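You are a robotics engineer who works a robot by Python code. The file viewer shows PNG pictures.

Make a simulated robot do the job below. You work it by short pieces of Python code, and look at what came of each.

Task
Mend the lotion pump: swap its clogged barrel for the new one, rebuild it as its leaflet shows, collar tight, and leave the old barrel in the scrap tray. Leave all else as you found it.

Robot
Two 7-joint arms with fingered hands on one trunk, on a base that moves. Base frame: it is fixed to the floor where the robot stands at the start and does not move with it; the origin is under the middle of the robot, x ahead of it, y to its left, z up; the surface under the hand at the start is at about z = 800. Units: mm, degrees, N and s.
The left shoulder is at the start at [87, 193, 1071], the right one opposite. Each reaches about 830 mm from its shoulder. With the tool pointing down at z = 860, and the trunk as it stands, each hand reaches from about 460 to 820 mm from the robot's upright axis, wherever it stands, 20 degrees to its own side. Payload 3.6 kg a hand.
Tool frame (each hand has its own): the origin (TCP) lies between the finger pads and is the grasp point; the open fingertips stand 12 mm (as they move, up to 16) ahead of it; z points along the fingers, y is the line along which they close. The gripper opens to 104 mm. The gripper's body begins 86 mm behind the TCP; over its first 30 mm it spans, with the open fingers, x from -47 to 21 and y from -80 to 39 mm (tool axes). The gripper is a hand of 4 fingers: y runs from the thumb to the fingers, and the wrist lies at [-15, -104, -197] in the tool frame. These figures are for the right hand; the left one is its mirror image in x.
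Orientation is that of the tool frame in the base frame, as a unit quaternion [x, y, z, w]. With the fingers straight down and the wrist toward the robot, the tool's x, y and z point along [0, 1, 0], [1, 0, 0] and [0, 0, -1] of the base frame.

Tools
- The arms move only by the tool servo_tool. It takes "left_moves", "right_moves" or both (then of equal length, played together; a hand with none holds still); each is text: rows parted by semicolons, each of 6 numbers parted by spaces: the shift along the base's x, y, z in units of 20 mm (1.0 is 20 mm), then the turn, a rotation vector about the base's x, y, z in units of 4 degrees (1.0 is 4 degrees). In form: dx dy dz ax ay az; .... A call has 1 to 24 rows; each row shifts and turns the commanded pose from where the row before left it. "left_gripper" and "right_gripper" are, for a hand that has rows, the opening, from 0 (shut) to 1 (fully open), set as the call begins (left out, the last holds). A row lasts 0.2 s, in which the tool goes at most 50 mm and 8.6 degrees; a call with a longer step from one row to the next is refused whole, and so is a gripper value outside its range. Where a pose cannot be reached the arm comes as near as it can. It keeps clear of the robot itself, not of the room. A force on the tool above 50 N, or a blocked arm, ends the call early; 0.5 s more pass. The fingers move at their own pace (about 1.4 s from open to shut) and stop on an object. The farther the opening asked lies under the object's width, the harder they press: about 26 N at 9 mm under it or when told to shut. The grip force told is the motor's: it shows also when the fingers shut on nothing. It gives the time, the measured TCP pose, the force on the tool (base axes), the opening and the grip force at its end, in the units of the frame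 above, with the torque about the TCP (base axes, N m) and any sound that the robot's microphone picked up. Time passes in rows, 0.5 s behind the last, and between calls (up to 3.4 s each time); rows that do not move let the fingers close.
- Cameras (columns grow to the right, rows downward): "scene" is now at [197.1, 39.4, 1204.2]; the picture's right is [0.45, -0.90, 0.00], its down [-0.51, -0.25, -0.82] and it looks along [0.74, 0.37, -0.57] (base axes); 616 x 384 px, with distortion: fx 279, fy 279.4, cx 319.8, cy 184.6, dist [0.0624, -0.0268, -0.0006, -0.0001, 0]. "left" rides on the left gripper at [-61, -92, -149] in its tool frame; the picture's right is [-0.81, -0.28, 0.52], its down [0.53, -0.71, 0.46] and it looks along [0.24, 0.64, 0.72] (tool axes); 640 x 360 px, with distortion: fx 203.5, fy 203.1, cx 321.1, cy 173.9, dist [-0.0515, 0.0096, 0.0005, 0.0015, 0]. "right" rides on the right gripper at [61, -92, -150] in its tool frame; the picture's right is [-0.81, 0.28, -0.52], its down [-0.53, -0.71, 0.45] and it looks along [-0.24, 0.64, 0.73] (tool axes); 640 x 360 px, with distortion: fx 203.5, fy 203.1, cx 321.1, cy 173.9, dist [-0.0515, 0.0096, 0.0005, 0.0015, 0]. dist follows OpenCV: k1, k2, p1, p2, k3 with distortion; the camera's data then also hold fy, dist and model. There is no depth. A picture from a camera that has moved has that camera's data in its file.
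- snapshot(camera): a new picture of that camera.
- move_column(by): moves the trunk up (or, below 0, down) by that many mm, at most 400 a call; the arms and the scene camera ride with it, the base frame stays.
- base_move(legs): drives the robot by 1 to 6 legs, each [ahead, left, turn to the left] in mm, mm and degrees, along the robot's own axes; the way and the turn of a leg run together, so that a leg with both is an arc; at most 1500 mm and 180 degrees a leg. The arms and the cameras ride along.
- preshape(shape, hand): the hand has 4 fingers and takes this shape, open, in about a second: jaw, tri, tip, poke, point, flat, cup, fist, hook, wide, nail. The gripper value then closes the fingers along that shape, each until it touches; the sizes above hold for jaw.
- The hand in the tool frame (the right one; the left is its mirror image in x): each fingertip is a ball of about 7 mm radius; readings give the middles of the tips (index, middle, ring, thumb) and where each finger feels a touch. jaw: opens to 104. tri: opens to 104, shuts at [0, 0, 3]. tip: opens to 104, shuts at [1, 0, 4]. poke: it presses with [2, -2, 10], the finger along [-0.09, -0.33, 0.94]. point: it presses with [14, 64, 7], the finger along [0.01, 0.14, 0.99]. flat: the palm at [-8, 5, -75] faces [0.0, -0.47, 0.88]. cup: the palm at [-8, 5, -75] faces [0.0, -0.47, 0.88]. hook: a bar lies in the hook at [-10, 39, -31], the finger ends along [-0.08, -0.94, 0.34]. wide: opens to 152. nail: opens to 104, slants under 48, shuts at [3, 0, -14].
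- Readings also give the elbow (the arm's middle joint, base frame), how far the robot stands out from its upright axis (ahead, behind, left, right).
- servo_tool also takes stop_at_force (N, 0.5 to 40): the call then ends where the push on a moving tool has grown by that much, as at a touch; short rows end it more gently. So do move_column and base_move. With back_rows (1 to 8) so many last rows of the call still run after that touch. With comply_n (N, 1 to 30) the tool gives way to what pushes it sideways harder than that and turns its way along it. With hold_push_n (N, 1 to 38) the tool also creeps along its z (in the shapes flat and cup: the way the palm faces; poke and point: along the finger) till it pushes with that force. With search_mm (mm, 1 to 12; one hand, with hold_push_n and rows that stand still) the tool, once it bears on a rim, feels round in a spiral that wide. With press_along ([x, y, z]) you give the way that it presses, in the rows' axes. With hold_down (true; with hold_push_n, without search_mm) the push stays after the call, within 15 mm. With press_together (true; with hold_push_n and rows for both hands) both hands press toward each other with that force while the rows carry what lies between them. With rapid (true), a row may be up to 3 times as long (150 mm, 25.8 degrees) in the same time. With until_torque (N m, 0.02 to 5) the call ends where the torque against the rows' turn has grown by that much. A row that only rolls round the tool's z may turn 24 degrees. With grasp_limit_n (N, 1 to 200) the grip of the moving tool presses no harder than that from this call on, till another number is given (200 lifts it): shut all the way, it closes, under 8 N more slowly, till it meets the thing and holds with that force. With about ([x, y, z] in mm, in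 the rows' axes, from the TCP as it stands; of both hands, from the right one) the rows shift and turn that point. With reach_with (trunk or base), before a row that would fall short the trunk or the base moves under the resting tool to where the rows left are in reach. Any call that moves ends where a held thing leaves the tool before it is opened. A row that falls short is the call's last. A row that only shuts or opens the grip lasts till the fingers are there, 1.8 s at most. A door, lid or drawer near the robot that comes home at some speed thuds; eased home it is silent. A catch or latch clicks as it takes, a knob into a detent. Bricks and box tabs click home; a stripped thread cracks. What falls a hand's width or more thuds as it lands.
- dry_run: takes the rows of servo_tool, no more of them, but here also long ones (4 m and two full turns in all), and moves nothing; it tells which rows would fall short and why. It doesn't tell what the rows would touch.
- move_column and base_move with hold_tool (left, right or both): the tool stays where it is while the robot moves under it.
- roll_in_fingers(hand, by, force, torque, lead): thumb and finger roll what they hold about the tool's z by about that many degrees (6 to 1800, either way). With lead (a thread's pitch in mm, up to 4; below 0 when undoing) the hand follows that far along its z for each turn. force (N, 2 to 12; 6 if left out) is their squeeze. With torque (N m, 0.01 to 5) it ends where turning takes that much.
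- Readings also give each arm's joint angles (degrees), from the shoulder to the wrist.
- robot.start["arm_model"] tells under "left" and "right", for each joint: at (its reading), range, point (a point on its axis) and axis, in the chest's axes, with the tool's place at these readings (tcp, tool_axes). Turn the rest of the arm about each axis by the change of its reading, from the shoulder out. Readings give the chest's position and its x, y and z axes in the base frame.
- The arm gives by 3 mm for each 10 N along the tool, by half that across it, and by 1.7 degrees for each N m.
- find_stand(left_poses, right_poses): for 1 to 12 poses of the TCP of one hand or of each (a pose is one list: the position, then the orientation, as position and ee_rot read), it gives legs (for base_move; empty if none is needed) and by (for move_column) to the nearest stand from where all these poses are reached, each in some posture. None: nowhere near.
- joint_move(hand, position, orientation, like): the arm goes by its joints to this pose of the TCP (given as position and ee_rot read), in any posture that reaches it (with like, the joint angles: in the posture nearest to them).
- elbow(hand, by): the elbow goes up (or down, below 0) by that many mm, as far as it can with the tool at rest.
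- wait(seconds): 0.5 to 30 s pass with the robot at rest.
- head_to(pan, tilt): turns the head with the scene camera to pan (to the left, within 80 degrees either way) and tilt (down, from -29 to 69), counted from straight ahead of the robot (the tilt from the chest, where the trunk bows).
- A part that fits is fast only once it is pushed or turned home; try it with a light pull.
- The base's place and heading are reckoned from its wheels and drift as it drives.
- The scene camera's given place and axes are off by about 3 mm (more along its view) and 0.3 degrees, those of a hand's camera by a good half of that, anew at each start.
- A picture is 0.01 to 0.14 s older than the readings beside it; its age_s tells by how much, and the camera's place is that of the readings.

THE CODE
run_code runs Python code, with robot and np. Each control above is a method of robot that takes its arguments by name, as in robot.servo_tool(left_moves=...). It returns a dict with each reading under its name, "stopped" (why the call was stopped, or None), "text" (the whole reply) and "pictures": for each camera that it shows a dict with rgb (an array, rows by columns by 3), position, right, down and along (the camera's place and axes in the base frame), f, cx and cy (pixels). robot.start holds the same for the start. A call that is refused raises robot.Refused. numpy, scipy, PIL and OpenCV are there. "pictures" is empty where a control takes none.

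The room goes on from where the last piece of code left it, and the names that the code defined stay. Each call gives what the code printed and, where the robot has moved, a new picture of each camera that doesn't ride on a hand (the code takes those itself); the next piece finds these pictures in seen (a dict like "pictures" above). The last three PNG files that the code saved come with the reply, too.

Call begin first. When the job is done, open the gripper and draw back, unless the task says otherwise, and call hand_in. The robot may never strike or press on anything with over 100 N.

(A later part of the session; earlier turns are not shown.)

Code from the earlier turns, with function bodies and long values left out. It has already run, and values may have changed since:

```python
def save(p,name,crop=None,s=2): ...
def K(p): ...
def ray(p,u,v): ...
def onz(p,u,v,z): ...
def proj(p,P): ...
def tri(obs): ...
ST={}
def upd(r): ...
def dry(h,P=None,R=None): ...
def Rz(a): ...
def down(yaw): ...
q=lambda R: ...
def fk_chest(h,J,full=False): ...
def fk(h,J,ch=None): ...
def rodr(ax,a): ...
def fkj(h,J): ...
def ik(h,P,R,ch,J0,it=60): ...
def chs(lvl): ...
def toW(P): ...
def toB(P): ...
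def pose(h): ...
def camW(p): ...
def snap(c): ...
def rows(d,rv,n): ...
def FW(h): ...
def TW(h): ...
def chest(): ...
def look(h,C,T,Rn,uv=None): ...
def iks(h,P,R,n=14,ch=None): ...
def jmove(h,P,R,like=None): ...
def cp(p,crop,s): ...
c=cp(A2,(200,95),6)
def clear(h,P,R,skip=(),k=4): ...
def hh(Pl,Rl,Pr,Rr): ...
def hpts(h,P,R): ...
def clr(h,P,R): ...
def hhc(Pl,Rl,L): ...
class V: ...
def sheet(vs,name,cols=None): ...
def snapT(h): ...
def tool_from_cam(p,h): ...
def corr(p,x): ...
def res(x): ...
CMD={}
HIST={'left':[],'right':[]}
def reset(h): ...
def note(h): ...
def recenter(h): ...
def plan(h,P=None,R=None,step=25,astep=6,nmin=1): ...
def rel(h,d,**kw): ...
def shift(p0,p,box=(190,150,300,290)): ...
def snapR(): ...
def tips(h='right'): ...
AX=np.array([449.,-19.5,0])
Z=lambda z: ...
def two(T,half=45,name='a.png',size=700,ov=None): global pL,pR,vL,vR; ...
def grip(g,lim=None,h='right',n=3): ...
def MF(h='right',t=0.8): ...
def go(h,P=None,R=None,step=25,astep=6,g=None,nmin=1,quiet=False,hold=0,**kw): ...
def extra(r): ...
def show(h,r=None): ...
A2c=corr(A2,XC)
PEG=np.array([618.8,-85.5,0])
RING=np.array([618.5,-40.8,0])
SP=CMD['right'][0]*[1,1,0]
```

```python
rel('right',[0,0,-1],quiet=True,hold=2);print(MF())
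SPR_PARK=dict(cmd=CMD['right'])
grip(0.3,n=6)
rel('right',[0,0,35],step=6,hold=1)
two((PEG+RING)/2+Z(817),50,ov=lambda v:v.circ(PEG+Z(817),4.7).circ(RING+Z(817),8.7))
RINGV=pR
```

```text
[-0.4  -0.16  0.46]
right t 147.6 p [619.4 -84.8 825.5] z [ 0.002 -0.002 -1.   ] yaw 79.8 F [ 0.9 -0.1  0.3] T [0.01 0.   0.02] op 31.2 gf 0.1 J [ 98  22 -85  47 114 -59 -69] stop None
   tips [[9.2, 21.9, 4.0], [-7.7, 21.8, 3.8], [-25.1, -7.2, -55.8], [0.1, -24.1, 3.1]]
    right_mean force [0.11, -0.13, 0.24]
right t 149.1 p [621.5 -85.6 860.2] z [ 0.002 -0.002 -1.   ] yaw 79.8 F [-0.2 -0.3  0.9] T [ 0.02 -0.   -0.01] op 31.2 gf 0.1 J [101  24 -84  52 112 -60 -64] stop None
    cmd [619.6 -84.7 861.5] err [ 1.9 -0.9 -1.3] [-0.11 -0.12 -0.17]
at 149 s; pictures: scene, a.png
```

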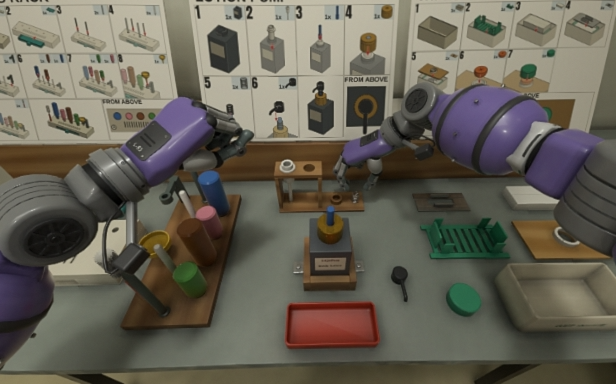

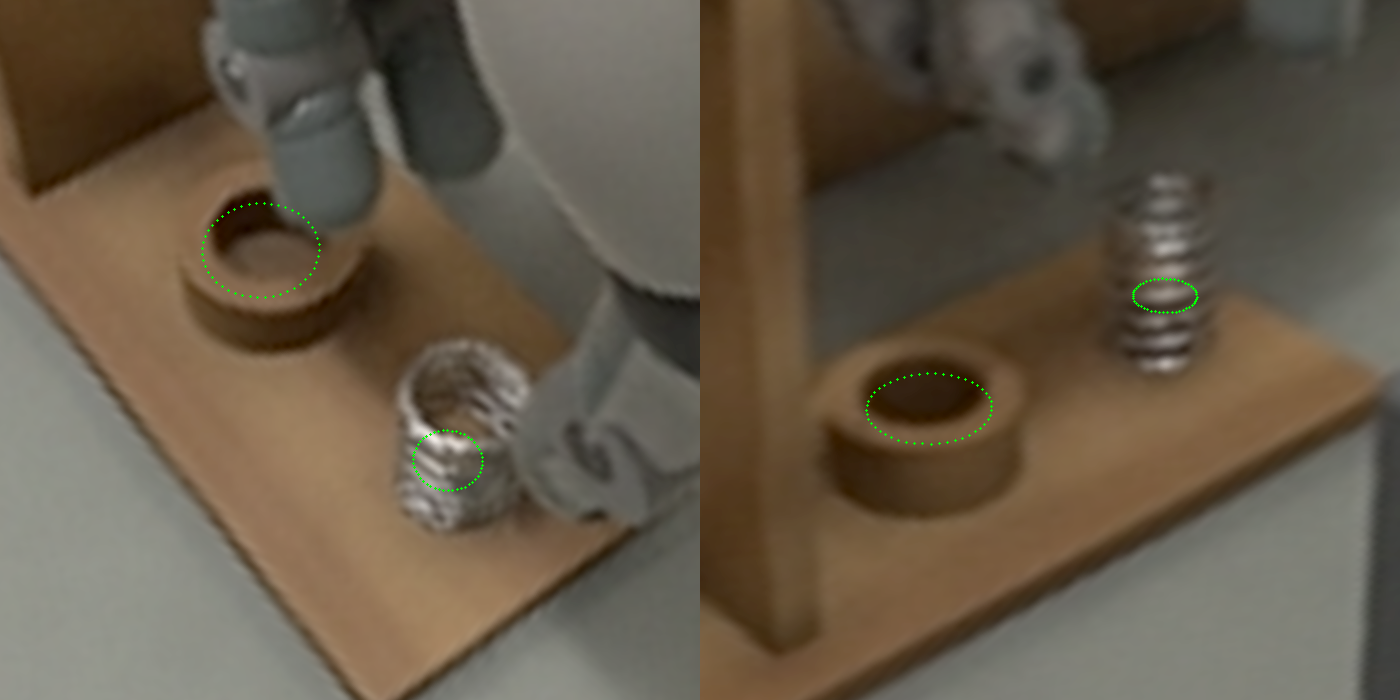

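```python
print('ring',tri([vR.obs(271,234),vL.obs(221,390)]))
go('right',[600,-90,1010],down(70))
for yaw in(-10,0,30,60,110,120):
    print(yaw,[np.round(x) for x in ik('right',AX+Z(937),down(yaw),chest(),[110,41,-80,115,80,-70,20])],round(hhc(*pose('left'),[(AX+Z(937),down(yaw))])))
go('right',AX+Z(1010),down(10),g=0.62)
go('right',AX+Z(938),step=8,stop_at_force=5,hold=1)
two(AX+Z(940),45,ov=lambda v:v.dot(tips()[1]).dot(pose('right')[0],(0,0,255)))
```

```text
ring (array([620.403, -40.851, 819.069]), [0.1, 0.1])
right t 150.8 p [ 601.9  -88.8 1007.2] z [ 0.004 -0.    -1.   ] yaw 69.7 F [ 0.2 -0.2 -0.6] T [0.01 0.   0.03] op 31.2 gf 0.1 J [117  36 -86  75 109 -62 -35] stop None
    cmd [ 600.  -90. 1010.] err [ 1.9  1.2 -2.8] [-0.   -0.23 -0.25]
-10 [array([ 117.,   25., -101.,  124.,   50.,  -94.,  110.]), np.float64(0.0), np.float64(20.0)] 66
0 [array([113.,  30., -96., 126.,  46., -90.,  98.]), np.float64(0.0), np.float64(18.0)] 78
30 [array([100.,  39., -82., 126.,  47., -75.,  58.]), np.float64(0.0), np.float64(18.0)] 111
60 [array([ 95.,  42., -73., 119.,  67., -63.,  15.]), np.float64(0.0), np.float64(25.0)] 91
110 [array([ 96.,  33., -70.,  97., 103., -76., -52.]), np.float64(0.0), np.float64(39.0)] 78
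120 [array([ 98.,  31., -72.,  92., 107., -81., -63.]), np.float64(0.0), np.float64(34.0)] 80
right t 153.5 p [ 450.   -18.2 1009.2] z [ 0.005  0.001 -1.   ] yaw 9.8 F [0.6 0.1 1. ] T [ 0.02 -0.02  0.  ] op 64.3 gf 0.2 J [130  33 -99 128  60 -80  90] stop None
    cmd [ 449.   -19.5 1010. ] err [ 1.   1.3 -0.8] [ 0.08 -0.31 -0.18]
right t 156.8 p [449.5 -19.6 936.8] z [ 0.003  0.001 -1.   ] yaw 9.9 F [ 0.2  0.6 -1. ] T [0.04 0.01 0.  ] op 64.3 gf 0.0 J [ 120   32 -105  127   46  -78   94] stop None
    cmd [449.  -19.5 938. ] err [ 0.5 -0.1 -1.2] [ 0.04 -0.16 -0.11]
at 157 s; pictures: scene, a.png
```

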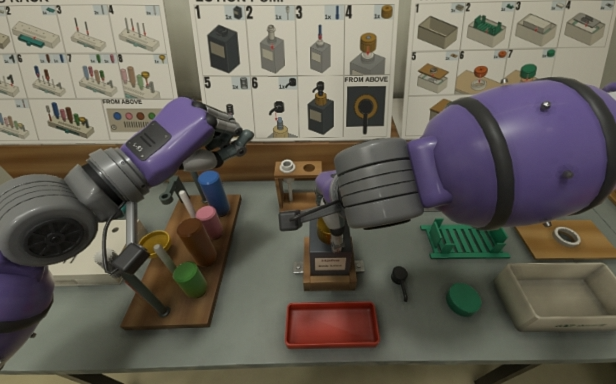

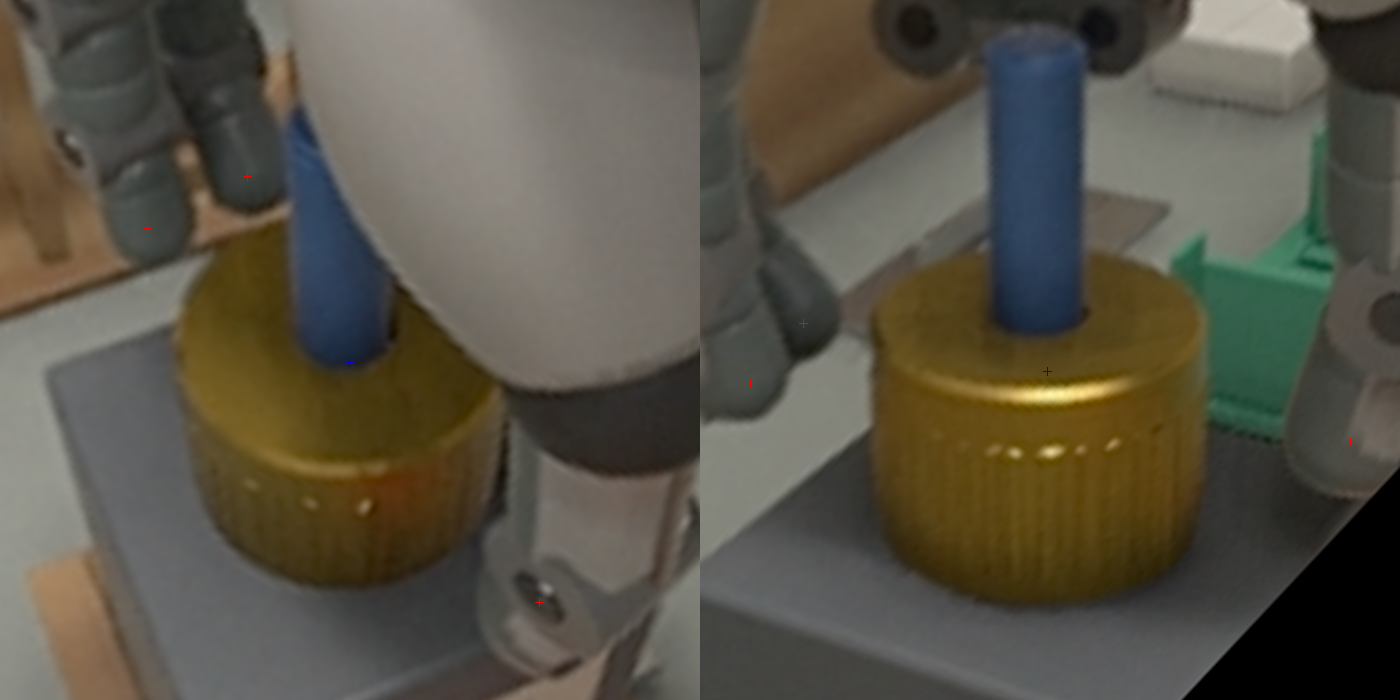

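```python
COL0=pL
grip(0,200,n=8);print(MF())
def MT(n=4):
    T_=[];F_=[]
    for i in range(n):
        upd(robot.wait(seconds=0.5));T_.append(TW('right'));F_.append(FW('right'))
    return np.mean(T_,0).round(3)
for yaw in [13,16,20,25,32,40]:
    r=go('right',None,down(yaw),astep=2,quiet=True,hold=1);show('right');extra(r)
    if r['stopped']:break
print(ST['right_fingertips'])
two(AX+Z(930),55)
```

```text
right t 159.7 p [449.3 -19.8 936.8] z [ 0.003  0.001 -1.   ] yaw 9.8 F [-0.5 -1.   0.6] T [-0.02  0.02 -0.04] op 31.1 gf 26.0 J [ 120   32 -105  127   46  -78   94] stop None
   tips [[9.7, 23.8, 3.6], [-8.4, 23.3, 4.2], [-24.9, -3.5, -65.1], [0.0, -25.4, 3.6]]
    right_mean force [-0.13, 0.11, 0.01]
    right_touch [[8.1, 20.3, 4.4], [-7.0, 19.2, 3.2], None, [-0.5, -21.2, 2.6]]
[-0.86 -0.48 -0.04]
right t 161.2 p [449.4 -19.7 936.8] z [ 0.004 -0.    -1.   ] yaw 12.7 F [ 1.3 -1.8  0.2] T [ 0.01 -0.03 -0.09] op 31.2 gf 26.2 J [ 120   33 -105  127   46  -76   91] stop None
right t 162.0 p [449.6 -20.  936.8] z [-0.002 -0.004 -1.   ] yaw 15.3 F [ 1.9 -4.1 -0.1] T [-0.03 -0.04 -0.23] op 31.1 gf 25.8 J [ 120   34 -105  127   47  -73   88] stop None
right t 162.8 p [449.3 -20.3 936.6] z [ 0.    -0.004 -1.   ] yaw 19.5 F [ 2.4 -2.3  0.3] T [-0.02  0.02 -0.28] op 31.1 gf 26.2 J [ 121   35 -106  127   47  -70   84] stop None
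right t 163.9 p [448.9 -18.5 936.9] z [ 0.002 -0.005 -1.   ] yaw 24.3 F [ 1.8  2.  -0.3] T [ 0.01 -0.04 -0.25] op 31.0 gf 26.0 J [ 121   36 -106  127   48  -66   79] stop None
right t 165.4 p [449.9 -19.3 937.8] z [ 0.006 -0.002 -1.   ] yaw 31.7 F [ 0.9  2.9 -0.2] T [ 0.05 -0.07 -0.1 ] op 30.5 gf 25.8 J [ 122   38 -107  126   49  -59   70] stop None
right t 166.7 p [449.1 -19.5 938.3] z [ 0.008 -0.    -1.   ] yaw 39.8 F [3.6 2.1 0.4] T [-0.   -0.05  0.02] op 31.2 gf 26.1 J [ 124   40 -109  125   53  -52   60] stop None
[[9.6, 24.1, 4.8], [-8.9, 24.5, 4.4], [-24.9, -3.5, -65.1], [-0.8, -24.8, 3.0]]
at 167 s; pictures: scene, a.png
```

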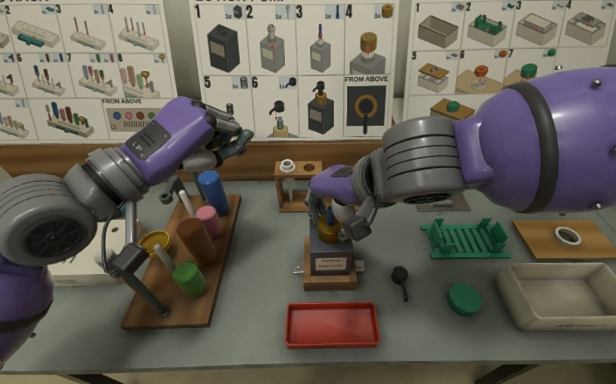

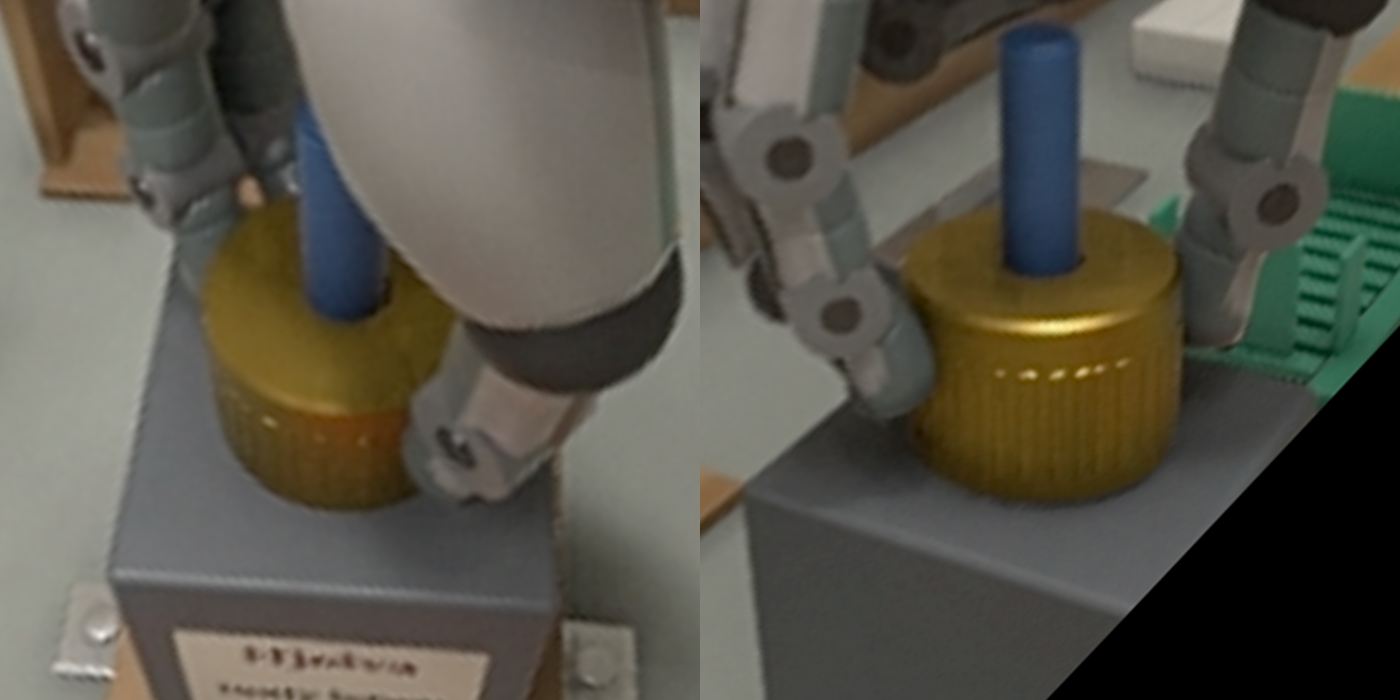

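```python
grip(0,14,n=3)
for yaw,z in [(65,938.2),(90,938.4),(120,938.7)]:
    r=go('right',AX+Z(z),down(yaw),astep=5,quiet=True,hold=1);show('right');extra(r)
    if r['stopped']:break
print(MF())
rel('right',[0,0,2],quiet=True,hold=2);print('pull',MF(),pose('right')[0].round(1))
rel('right',[0,0,-2],quiet=True,hold=2)
TURN=110
two(AX+Z(930),55)
```

```text
right t 167.6 p [449.1 -19.4 938.5] z [ 0.005  0.003 -1.   ] yaw 39.8 F [ 2.7  1.4 -0.1] T [ 0.03 -0.02  0.07] op 33.1 gf 14.4 J [ 124   40 -109  125   54  -52   60] stop None
   tips [[7.3, 24.9, 4.6], [-8.4, 23.7, 4.8], [-24.9, -3.5, -65.1], [0.0, -25.8, 3.7]]
    right_mean force [3.15, 0.69, -0.02]
    right_touch [[6.6, 21.2, 4.3], [-7.1, 20.1, 3.8], None, [0.0, -20.5, 2.7]]
right t 169.3 p [449.3 -18.6 937.6] z [ 0.  0. -1.] yaw 65.0 F [2.9 2.1 2.9] T [ 0.09 -0.04 -0.04] op 33.9 gf 14.0 J [ 127   41 -113  117   80  -36   16] stop None
right t 170.6 p [449.8 -18.4 937.4] z [ 0.003  0.009 -1.   ] yaw 89.8 F [ 2.1  4.1 -0.5] T [ 0.06 -0.01 -0.03] op 34.3 gf 14.0 J [ 121   39 -106  106  110  -43  -34] stop None
right t 172.1 p [449.6 -17.3 938.4] z [ 0.003  0.003 -1.   ] yaw 119.8 F [ 2.4  4.5 -0.3] T [ 0.09  0.04 -0.03] op 35.3 gf 14.1 J [116  32 -98  92 124 -65 -70] stop None
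[ 2.29  3.57 -0.7 ]
pull [ 2.19  3.3  -2.9 ] [448.  -19.  938.8]
at 175 s; pictures: scene, a.png
```

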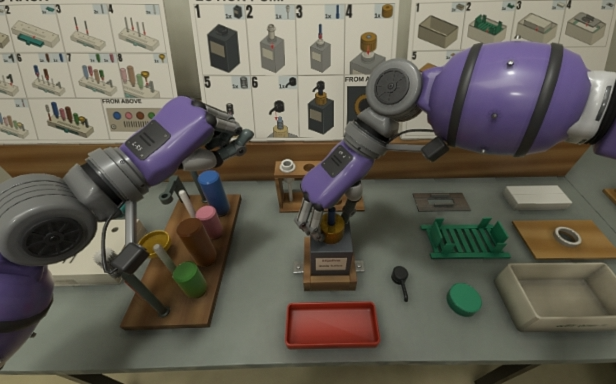

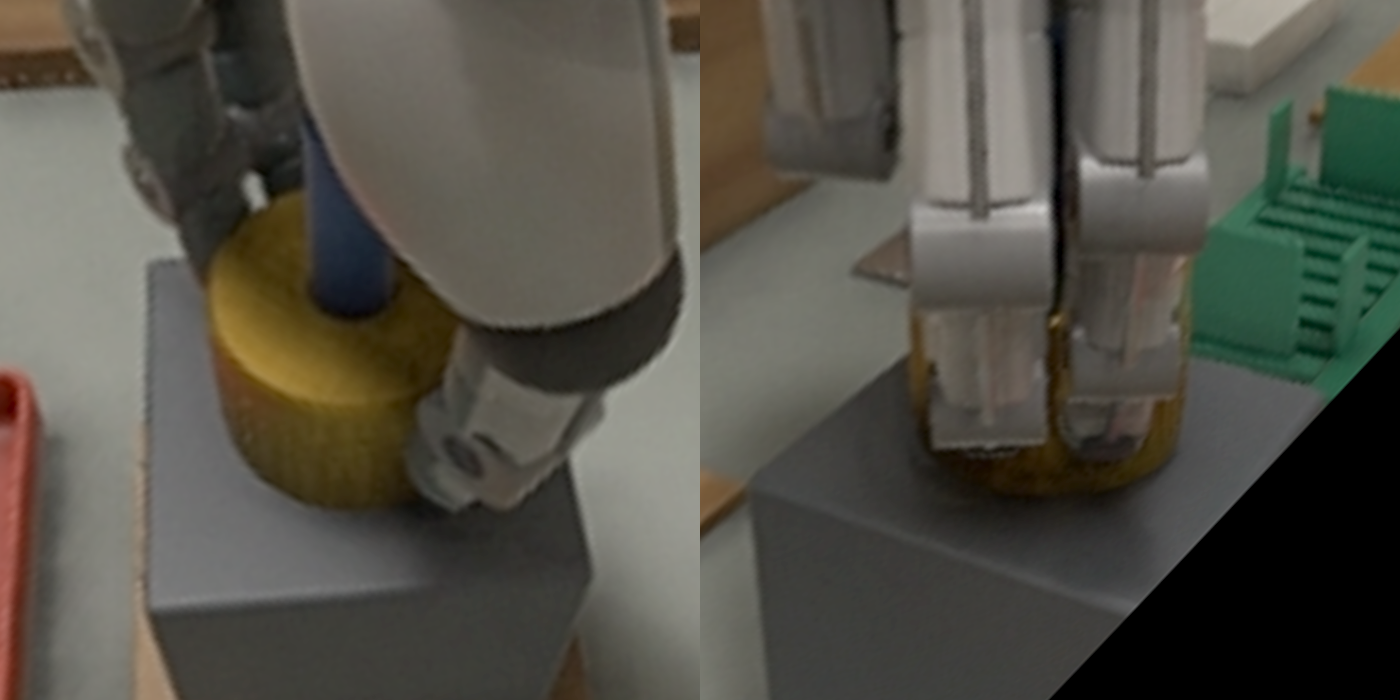

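```python
AX=np.array([449.8,-18.5,0])
zc=938.7
def stroke_off(y0=20,y1=120,dz=1.0):
    global TURN,zc
    grip_q(0.56)
    go('right',AX+Z(zc),down(y0),astep=8,quiet=True,hold=1)
    grip_q(0,14,n=6);f0=MF()
    for k in(1,2):
        r=go('right',AX+Z(zc+dz*k/2),down(y0+(y1-y0)*k/2),astep=6,quiet=True,hold=1);show('right');extra(r)
        if r['stopped']:return None
    zc+=dz;TURN+=y1-y0
    f1=MF();rel('right',[0,0,2.5],quiet=True,hold=2);f2=MF();print('TURN',TURN,'F grip',f0,'end',f1,'pull',f2)
    if f2[2]<-1.5: rel('right',[0,0,-2.5],quiet=True,hold=1);return False
    return True
def grip_q(g,lim=None,n=5,h='right'):
    a={h+'_moves':';'.join(['0 0 0 0 0 0']*n),h+'_gripper':g}
    if lim is not None:a['grasp_limit_n']=lim
    r=upd(robot.servo_tool(**a));extra(r)
    if r['stopped']:print(r['stopped'])
    return r
for i in range(3):
    free=stroke_off()
    if free is not False:break
print(free)
two(AX+Z(930),55)
```

```text
right t 186.2 p [448.9 -16.3 938. ] z [ 0.002  0.004 -1.   ] yaw 69.9 F [-0.6  0.3 -0.6] T [-0.01  0.02 -0.03] op 32.2 gf 14.1 J [ 131   39 -118  115   89  -32    6] stop None
right t 188.5 p [448.3 -18.6 939.6] z [-0.001  0.006 -1.   ] yaw 119.9 F [-1.8 -1.7 -2.3] T [-0.01 -0.   -0.04] op 31.8 gf 14.2 J [ 118   32 -100   92  126  -64  -71] stop None
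TURN 210 F grip [0.72 0.93 0.16] end [-1.75 -2.15 -1.47] pull [-0.58 -1.24 -6.33]
right t 202.6 p [449.5 -18.7 940.2] z [-0.002  0.002 -1.   ] yaw 69.9 F [ 0.9 -1.   0.2] T [-0.05  0.02 -0.03] op 34.3 gf 13.6 J [ 137   36 -124  115   94  -27    4] stop None
right t 204.7 p [449.5 -17.2 941.9] z [ 0.003  0.003 -1.   ] yaw 119.9 F [-0.5  0.3 -1.6] T [-0.01 -0.03 -0.03] op 34.1 gf 13.6 J [ 120   31 -102   92  128  -63  -72] stop None
TURN 310 F grip [ 2.39 -0.02  0.81] end [-0.21 -0.03 -0.83] pull [-1.56  0.21 -4.88]
right t 218.3 p [449.4 -15.9 942.9] z [-0.002  0.004 -1.   ] yaw 70.0 F [-0.6  0.8 -3.2] T [-0.05 -0.01 -0.07] op 35.3 gf 13.9 J [ 135   38 -121  115   93  -29    4] stop None
right t 221.0 p [448.7 -19.1 942.3] z [-0.003  0.001 -1.   ] yaw 120.0 F [-0.8  0.2 -2.5] T [-0.01 -0.   -0.01] op 35.3 gf 14.4 J [ 118   31 -101   92  127  -64  -72] stop None
TURN 410 F grip [-0.04 -0.28  0.02] end [-0.77  0.01 -2.96] pull [-0.68  0.24 -9.19]
False
at 224 s; pictures: scene, a.png
```

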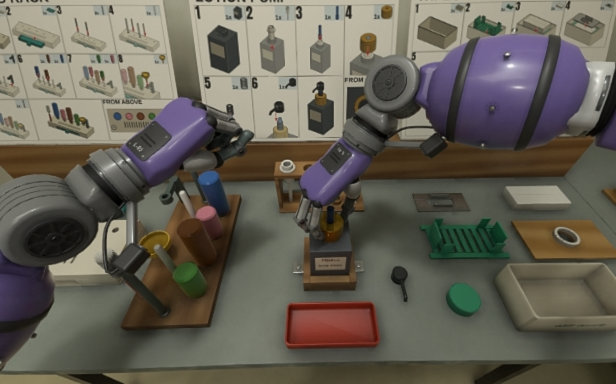

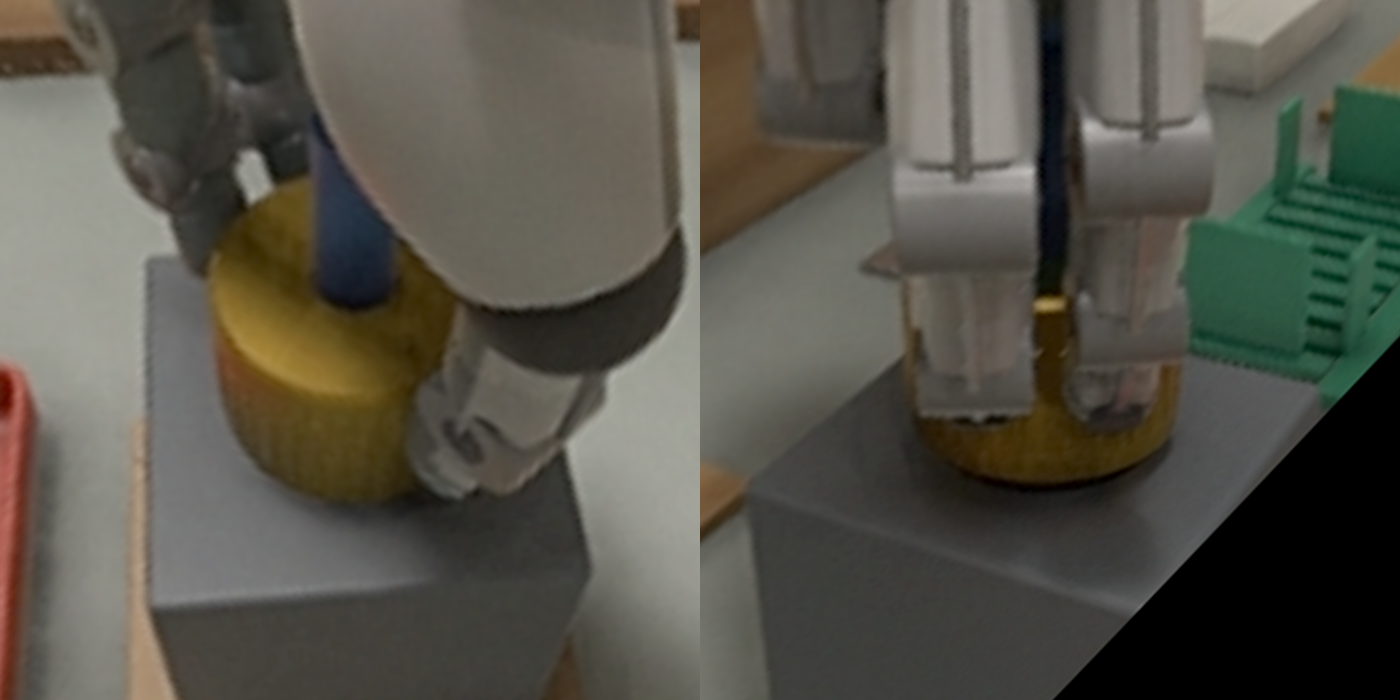

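```python
AX=np.array([449.6,-18.7,0]);zc=940.0
for i in range(3):
    free=stroke_off(dz=0.7)
    if free is not False:break
print(free)
two(AX+Z(930),55)
```

```text
right t 235.0 p [448.5 -16.4 941.7] z [ 0.002  0.002 -1.   ] yaw 70.1 F [ 0.   0.5 -0.2] T [ 0.    0.02 -0.01] op 35.0 gf 13.7 J [ 137   36 -124  115   94  -27    4] stop None
right t 237.1 p [447.6 -17.7 942.4] z [-0.002  0.004 -1.   ] yaw 120.3 F [-0.6 -0.5  0.3] T [ 0.    0.   -0.08] op 34.9 gf 14.3 J [ 120   31 -102   92  128  -64  -72] stop None
TURN 510 F grip [0.83 1.13 0.  ] end [-0.78 -0.14  0.32] pull [-1.42  0.66 -4.32]
right t 250.9 p [450.2 -17.5 941.3] z [ 0.002 -0.    -1.   ] yaw 70.5 F [-0.6  0.8 -0.1] T [ 0.03 -0.01 -0.03] op 34.0 gf 14.2 J [ 135   38 -121  115   93  -29    3] stop None
right t 253.1 p [449.3 -17.9 942.3] z [-0.002  0.004 -1.   ] yaw 120.5 F [-0.7 -1.5  2.4] T [-0.01  0.04 -0.05] op 33.9 gf 13.6 J [ 119   31 -102   92  128  -64  -72] stop None
TURN 610 F grip [ 1.33 -0.05 -0.3 ] end [-0.32 -1.68  2.24] pull [-1.62 -1.27 -2.7 ]
right t 266.9 p [450.5 -16.7 943.3] z [-0.002  0.002 -1.   ] yaw 70.4 F [-1.   0.6  1.2] T [-0.01  0.02 -0.01] op 34.9 gf 13.6 J [ 135   37 -122  115   93  -28    4] stop None
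right t 269.1 p [448.  -18.3 941.7] z [-0.001  0.002 -1.   ] yaw 120.6 F [ 0.  -1.   2.7] T [ 0.03  0.02 -0.07] op 34.3 gf 13.7 J [ 119   31 -102   92  128  -64  -72] stop None
TURN 710 F grip [ 0.9   0.71 -0.15] end [-0.85 -0.4   2.54] pull [-2.14  0.21 -3.59]
False
at 272 s; pictures: scene, a.png
```

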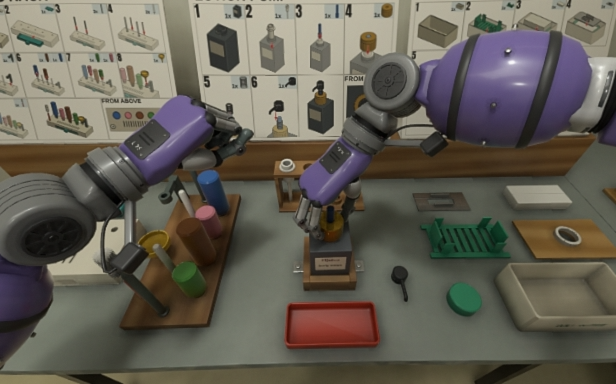

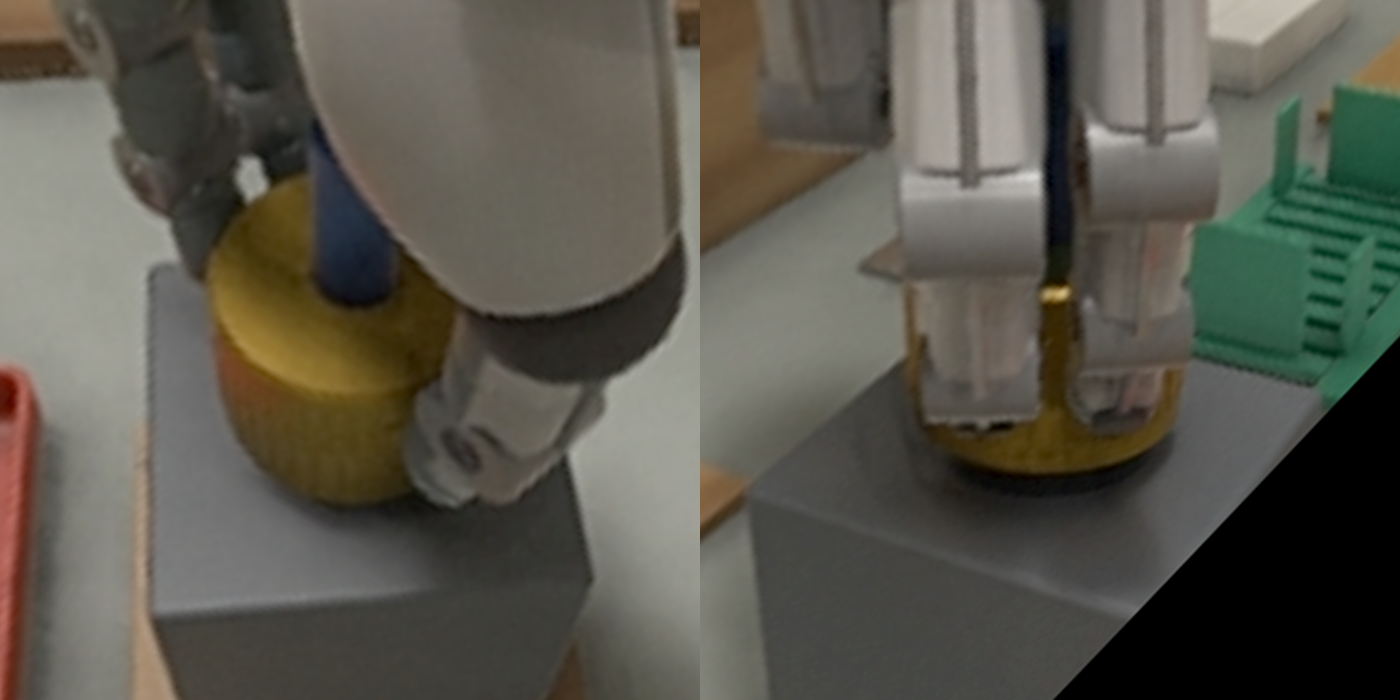

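```python
for i in range(3):
    free=stroke_off(dz=0.8)
    if free is not False:break
print(free)
two(AX+Z(930),55)
```

```text
right t 282.8 p [450.3 -18.2 942.5] z [ 0.004 -0.004 -1.   ] yaw 70.5 F [-0.  -1.2 -1. ] T [-0.01  0.01 -0.05] op 34.9 gf 14.1 J [ 135   37 -121  115   93  -29    4] stop None
right t 285.1 p [448.7 -16.9 941.7] z [ 0.003 -0.001 -1.   ] yaw 120.6 F [-0.3 -0.5 -0.5] T [ 0.02  0.03 -0.01] op 35.0 gf 13.8 J [ 118   31 -101   91  127  -64  -72] stop None
TURN 810 F grip [-0.41 -0.    0.09] end [-0.59 -0.46 -0.25] pull [ 0.03  0.09 -0.23]
True
at 287 s; pictures: scene, a.png
```

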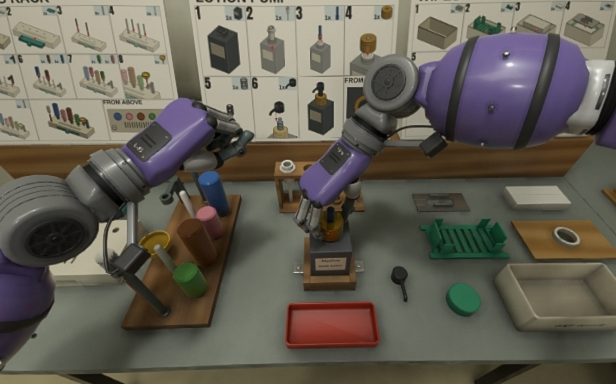

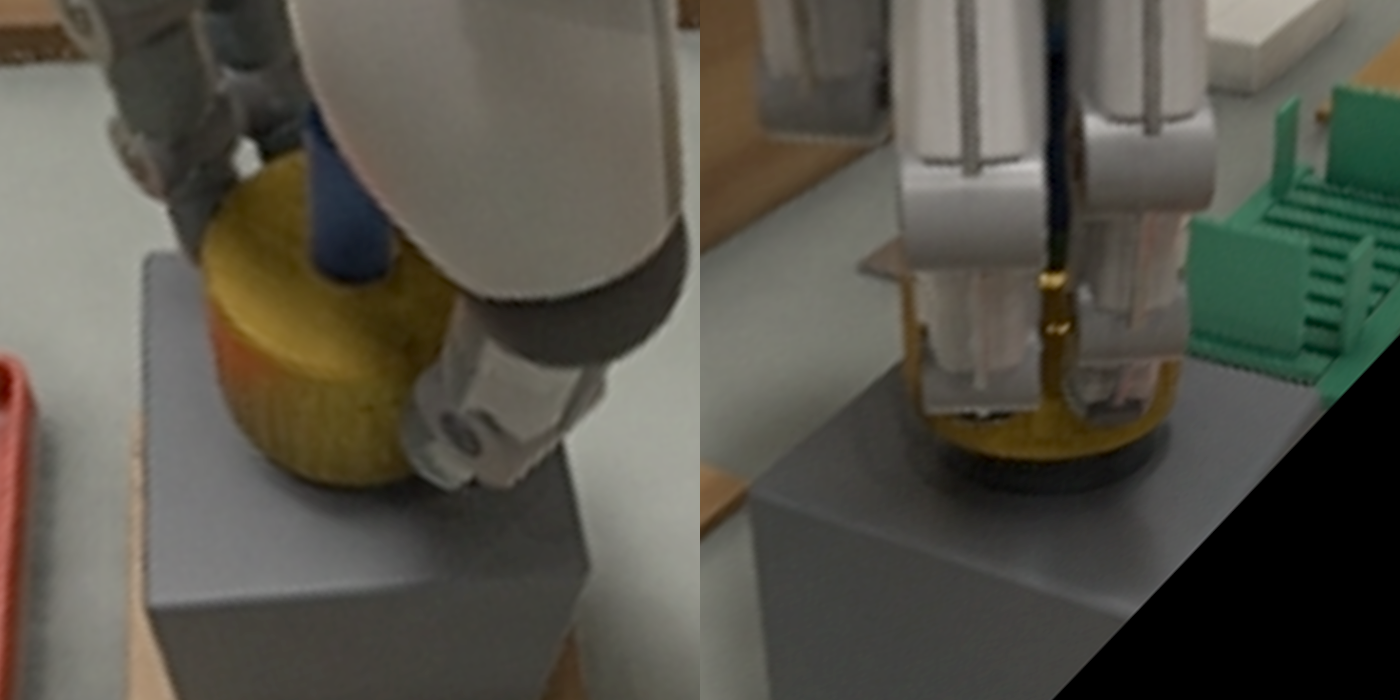

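```python
print(CMD['right'][0])
go('right',AX+Z(955),step=2,hold=2);print(MF())
go('right',AX+Z(958),down(90),astep=5,hold=2);print(MF())
two(AX+Z(950),50,name='b.png');COL_MID=dict(pR=pR,pL=pL,cmd=CMD['right'],tips=ST['right_fingertips'])
go('right',AX+Z(985),step=3,hold=2);print(MF())
go('right',AX+Z(1015),step=4,hold=2);print(MF())
two(AX+Z(965),60);COL_OFF=dict(pR=pR,pL=pL,cmd=CMD['right'],tips=ST['right_fingertips'])
```

```text
[449.6 -18.7 945.4]
right t 288.9 p [450.  -17.8 954.2] z [ 0.003 -0.003 -1.   ] yaw 120.6 F [ 0.2 -0.7 -1.1] T [ 0.03  0.01 -0.02] op 34.8 gf 13.9 J [ 119   31 -100   92  127  -66  -71] stop None
    cmd [449.6 -18.7 955. ] err [ 0.4  0.9 -0.8] [-0.16 -0.2   0.61]
[ 0.25  0.11 -0.35]
right t 291.4 p [451.5 -18.3 957.1] z [ 0.  0. -1.] yaw 90.8 F [ 0.1  0.7 -0.5] T [-0.01  0.01  0.  ] op 33.8 gf 13.8 J [ 126   38 -108  106  115  -44  -36] stop None
    cmd [449.6 -18.7 958. ] err [ 1.9  0.4 -0.9] [0.   0.   0.84]
[-0.06 -0.18 -0.02]
right t 294.5 p [449.9 -16.9 984.2] z [ 0.  0. -1.] yaw 90.8 F [ 0.4 -0.4 -0.5] T [-0.03  0.02  0.01] op 33.8 gf 14.3 J [ 129   38 -107  106  118  -46  -36] stop None
    cmd [449.6 -18.7 985. ] err [ 0.3  1.8 -0.8] [0.   0.   0.84]
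[ 0.14  0.52 -0.24]
right t 297.4 p [ 449.3  -18.6 1014. ] z [ 0.002  0.    -1.   ] yaw 90.8 F [-0.7  0.4 -0.6] T [-0.03 -0.04  0.  ] op 33.8 gf 13.8 J [ 131   39 -105  106  120  -50  -35] stop None
    cmd [ 449.6  -18.7 1015. ] err [-0.3  0.1 -1. ] [ 0.02 -0.11  0.84]
[-0.19  0.36 -0.25]
at 298 s; pictures: scene, b.png, a.png
```

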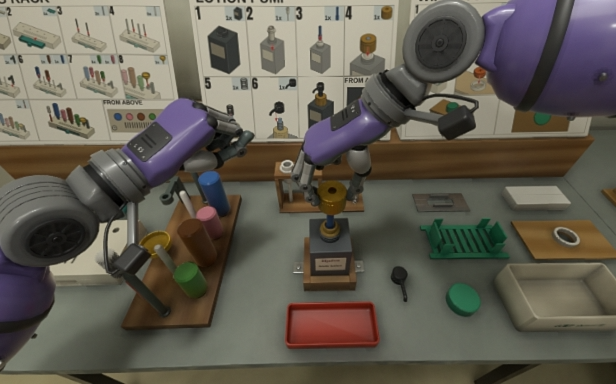

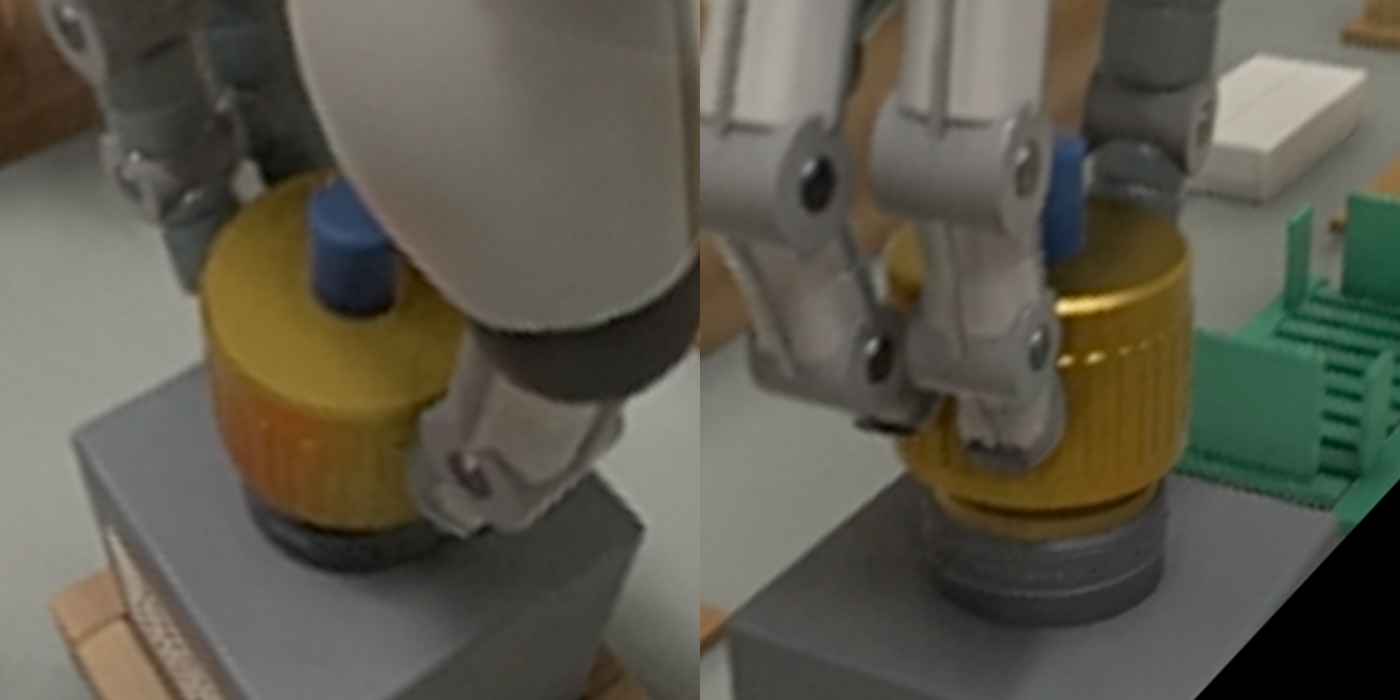

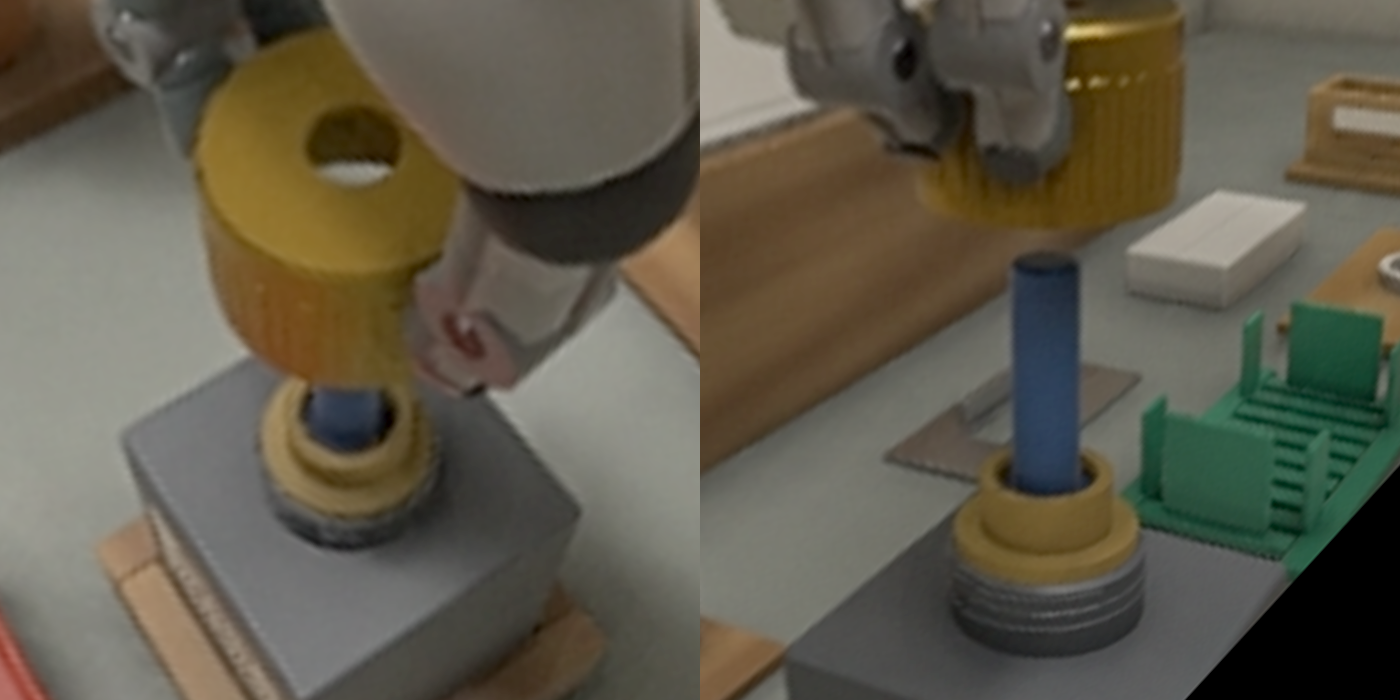

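```python
CP=np.array([538.,-120,0])
CMD['right']=(CMD['right'][0],down(90.8));HIST['right']=[]
go('right',CP+Z(1015),down(90),step=20)
go('right',CP+Z(880),step=20,hold=1)
p=snapR();save(p,'b.png')
go('right',CP+Z(838),step=8,stop_at_force=4)
go('right',CP+Z(816),step=2,stop_at_force=2.5);print(MF())
two(CP+Z(815),60)
```

```text
right t 300.1 p [ 536.3 -119.3 1013.5] z [-0.001  0.004 -1.   ] yaw 89.9 F [-0.8 -0.2  0.3] T [-0.03  0.01 -0.05] op 33.8 gf 14.2 J [ 128   43 -102   84  130  -64  -59] stop None
    cmd [ 538. -120. 1015.] err [-1.7  0.7 -1.5] [ 0.23  0.04 -0.1 ]
right t 301.8 p [ 537.9 -119.9  879.9] z [-0.     0.002 -1.   ] yaw 89.8 F [-0.1 -0.3  0.3] T [-0.03 -0.   -0.01] op 33.8 gf 14.2 J [ 113   40 -105   79  126  -53  -68] stop None
    cmd [ 538. -120.  880.] err [-0.1  0.1 -0.1] [ 0.11  0.02 -0.21]
right t 303.9 p [ 539.3 -118.8  836.2] z [-0.     0.002 -1.   ] yaw 89.8 F [-0.2 -0.9  0.2] T [ 0.    0.   -0.01] op 34.3 gf 13.9 J [ 108   39 -104   75  125  -51  -72] stop None
    cmd [ 538. -120.  838.] err [ 1.3  1.2 -1.8] [ 0.11  0.02 -0.21]
right t 306.6 p [ 538.5 -119.7  820.6] z [-0.     0.002 -1.   ] yaw 89.8 F [0.5 0.7 0.2] T [-0.01 -0.01 -0.02] op 34.7 gf 13.8 J [ 106   38 -105   74  126  -50  -74] stop stopped in row 11 (right hand): the force on the tool changed by as much as was asked; the commanded pose now lies on the row's line, as far along as the tool got
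    cmd [ 538.  -120.   820.6] err [0.5 0.3 0. ] [ 0.11  0.02 -0.21]
[0.25 0.07 0.61]
at 307 s; pictures: scene, b.png, a.png
```

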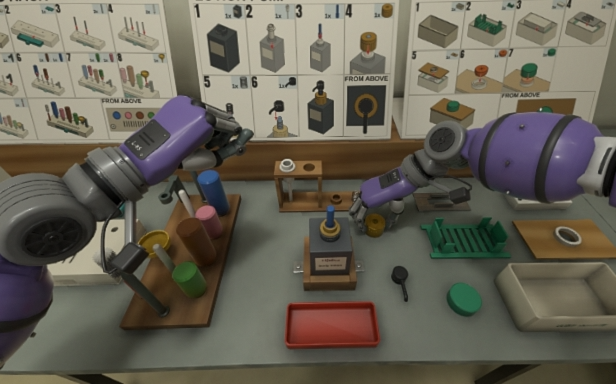

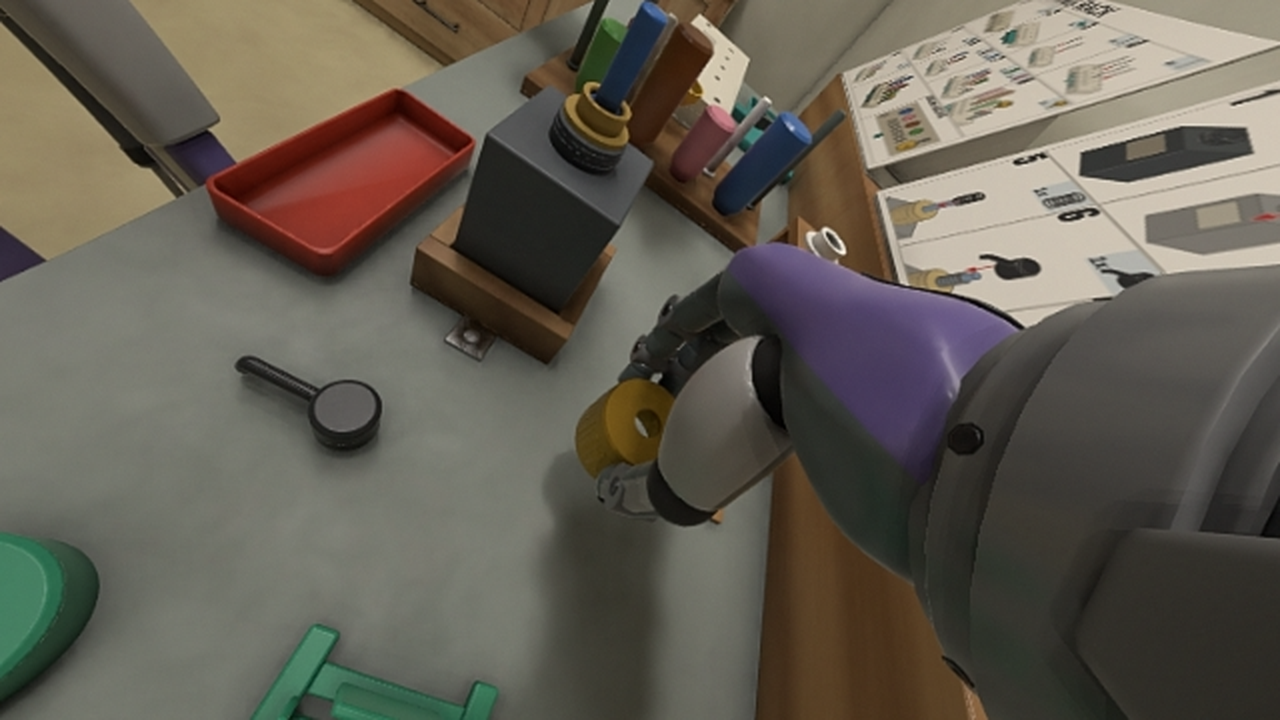

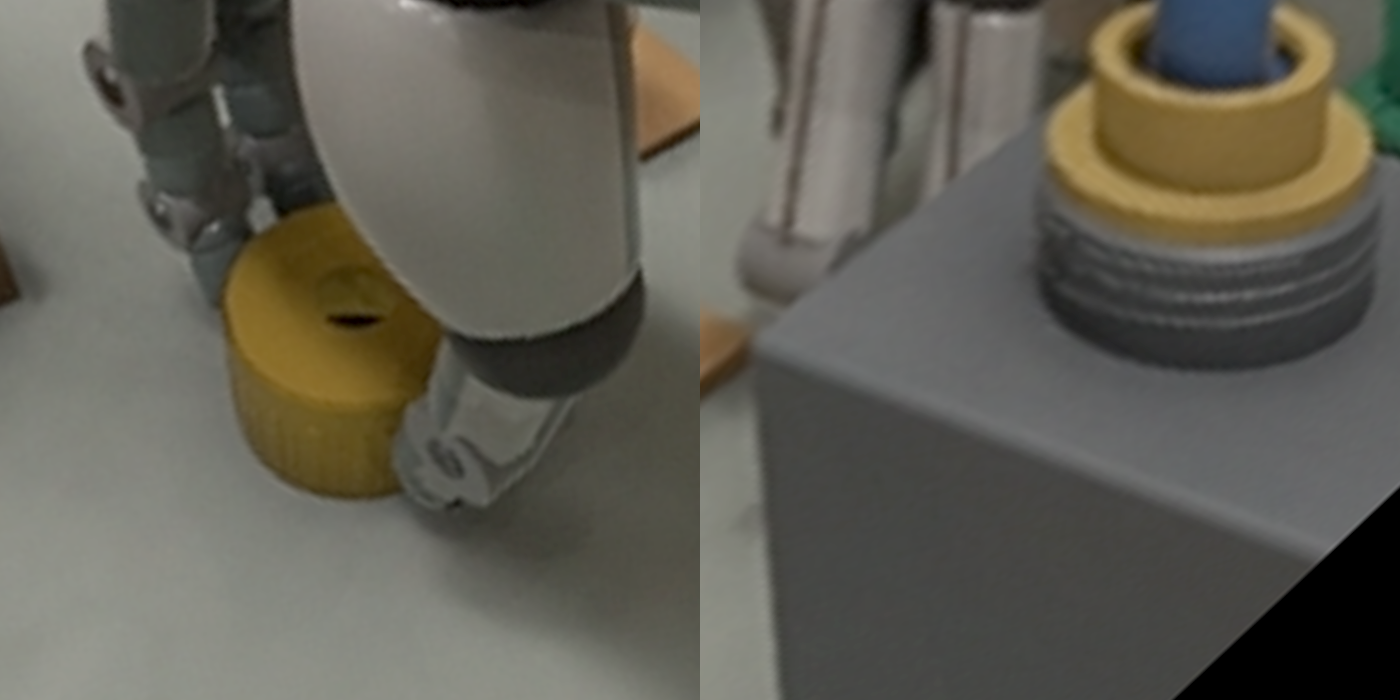

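```python
grip(0.55,n=6);COL_PARK=dict(cmd=CMD['right'],pR=snapR())
go('right',CP+Z(860),step=8,quiet=True)
go('right',CP+Z(1010),quiet=True,g=0.33)
print('board foot',onz(A2c,580/2,530/2,800),onz(A2c,620/2,200/2,800))
for nm,xy,z in [('upright foot front',(252,577),807),('upright foot back',(402,614),807),('top FR',(362,378),914),('top BR',(548,443),914),('barrel',(530,148),927)]:
    o=c(*xy);print(nm,onz(A2c,o[1],o[2],z))
go('right',AX+Z(1005),hold=1)
two(AX+Z(955),40,ov=lambda v:v.circ(AX+Z(979),6).circ(AX+Z(940),11.5).circ(AX+Z(930),16.5))
```

```text
right t 309.7 p [ 538.4 -119.6  820.4] z [-0.     0.002 -1.   ] yaw 89.8 F [0.9 0.3 0.5] T [0.01 0.   0.01] op 56.6 gf 0.1 J [ 106   38 -105   74  126  -50  -74] stop None
   tips [[9.6, 34.3, 3.7], [-9.6, 34.7, 4.0], [-25.4, -6.5, -55.5], [-0.5, -36.6, 3.2]]
    right_mean force [0.0, -0.04, 0.11]
board foot [ 703.413 -104.884  800.   ] [698.056 324.938 800.   ]
upright foot front [597.046  -5.586 807.   ]
upright foot back [640.119  -3.112 807.   ]
top FR [596.226  -6.38  914.   ]
top BR [639.342  -5.23  914.   ]
barrel [617.359  67.436 927.   ]
right t 314.4 p [ 450.9  -17.7 1005.3] z [-0.002 -0.    -1.   ] yaw 89.8 F [-0.7 -0.9 -0.3] T [-0.01  0.01  0.01] op 34.2 gf 0.1 J [ 131   39 -106  106  119  -48  -34] stop None
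    cmd [ 449.6  -18.7 1005. ] err [1.3 1.  0.3] [-0.02  0.11 -0.21]
at 314 s; pictures: scene, a.png
```

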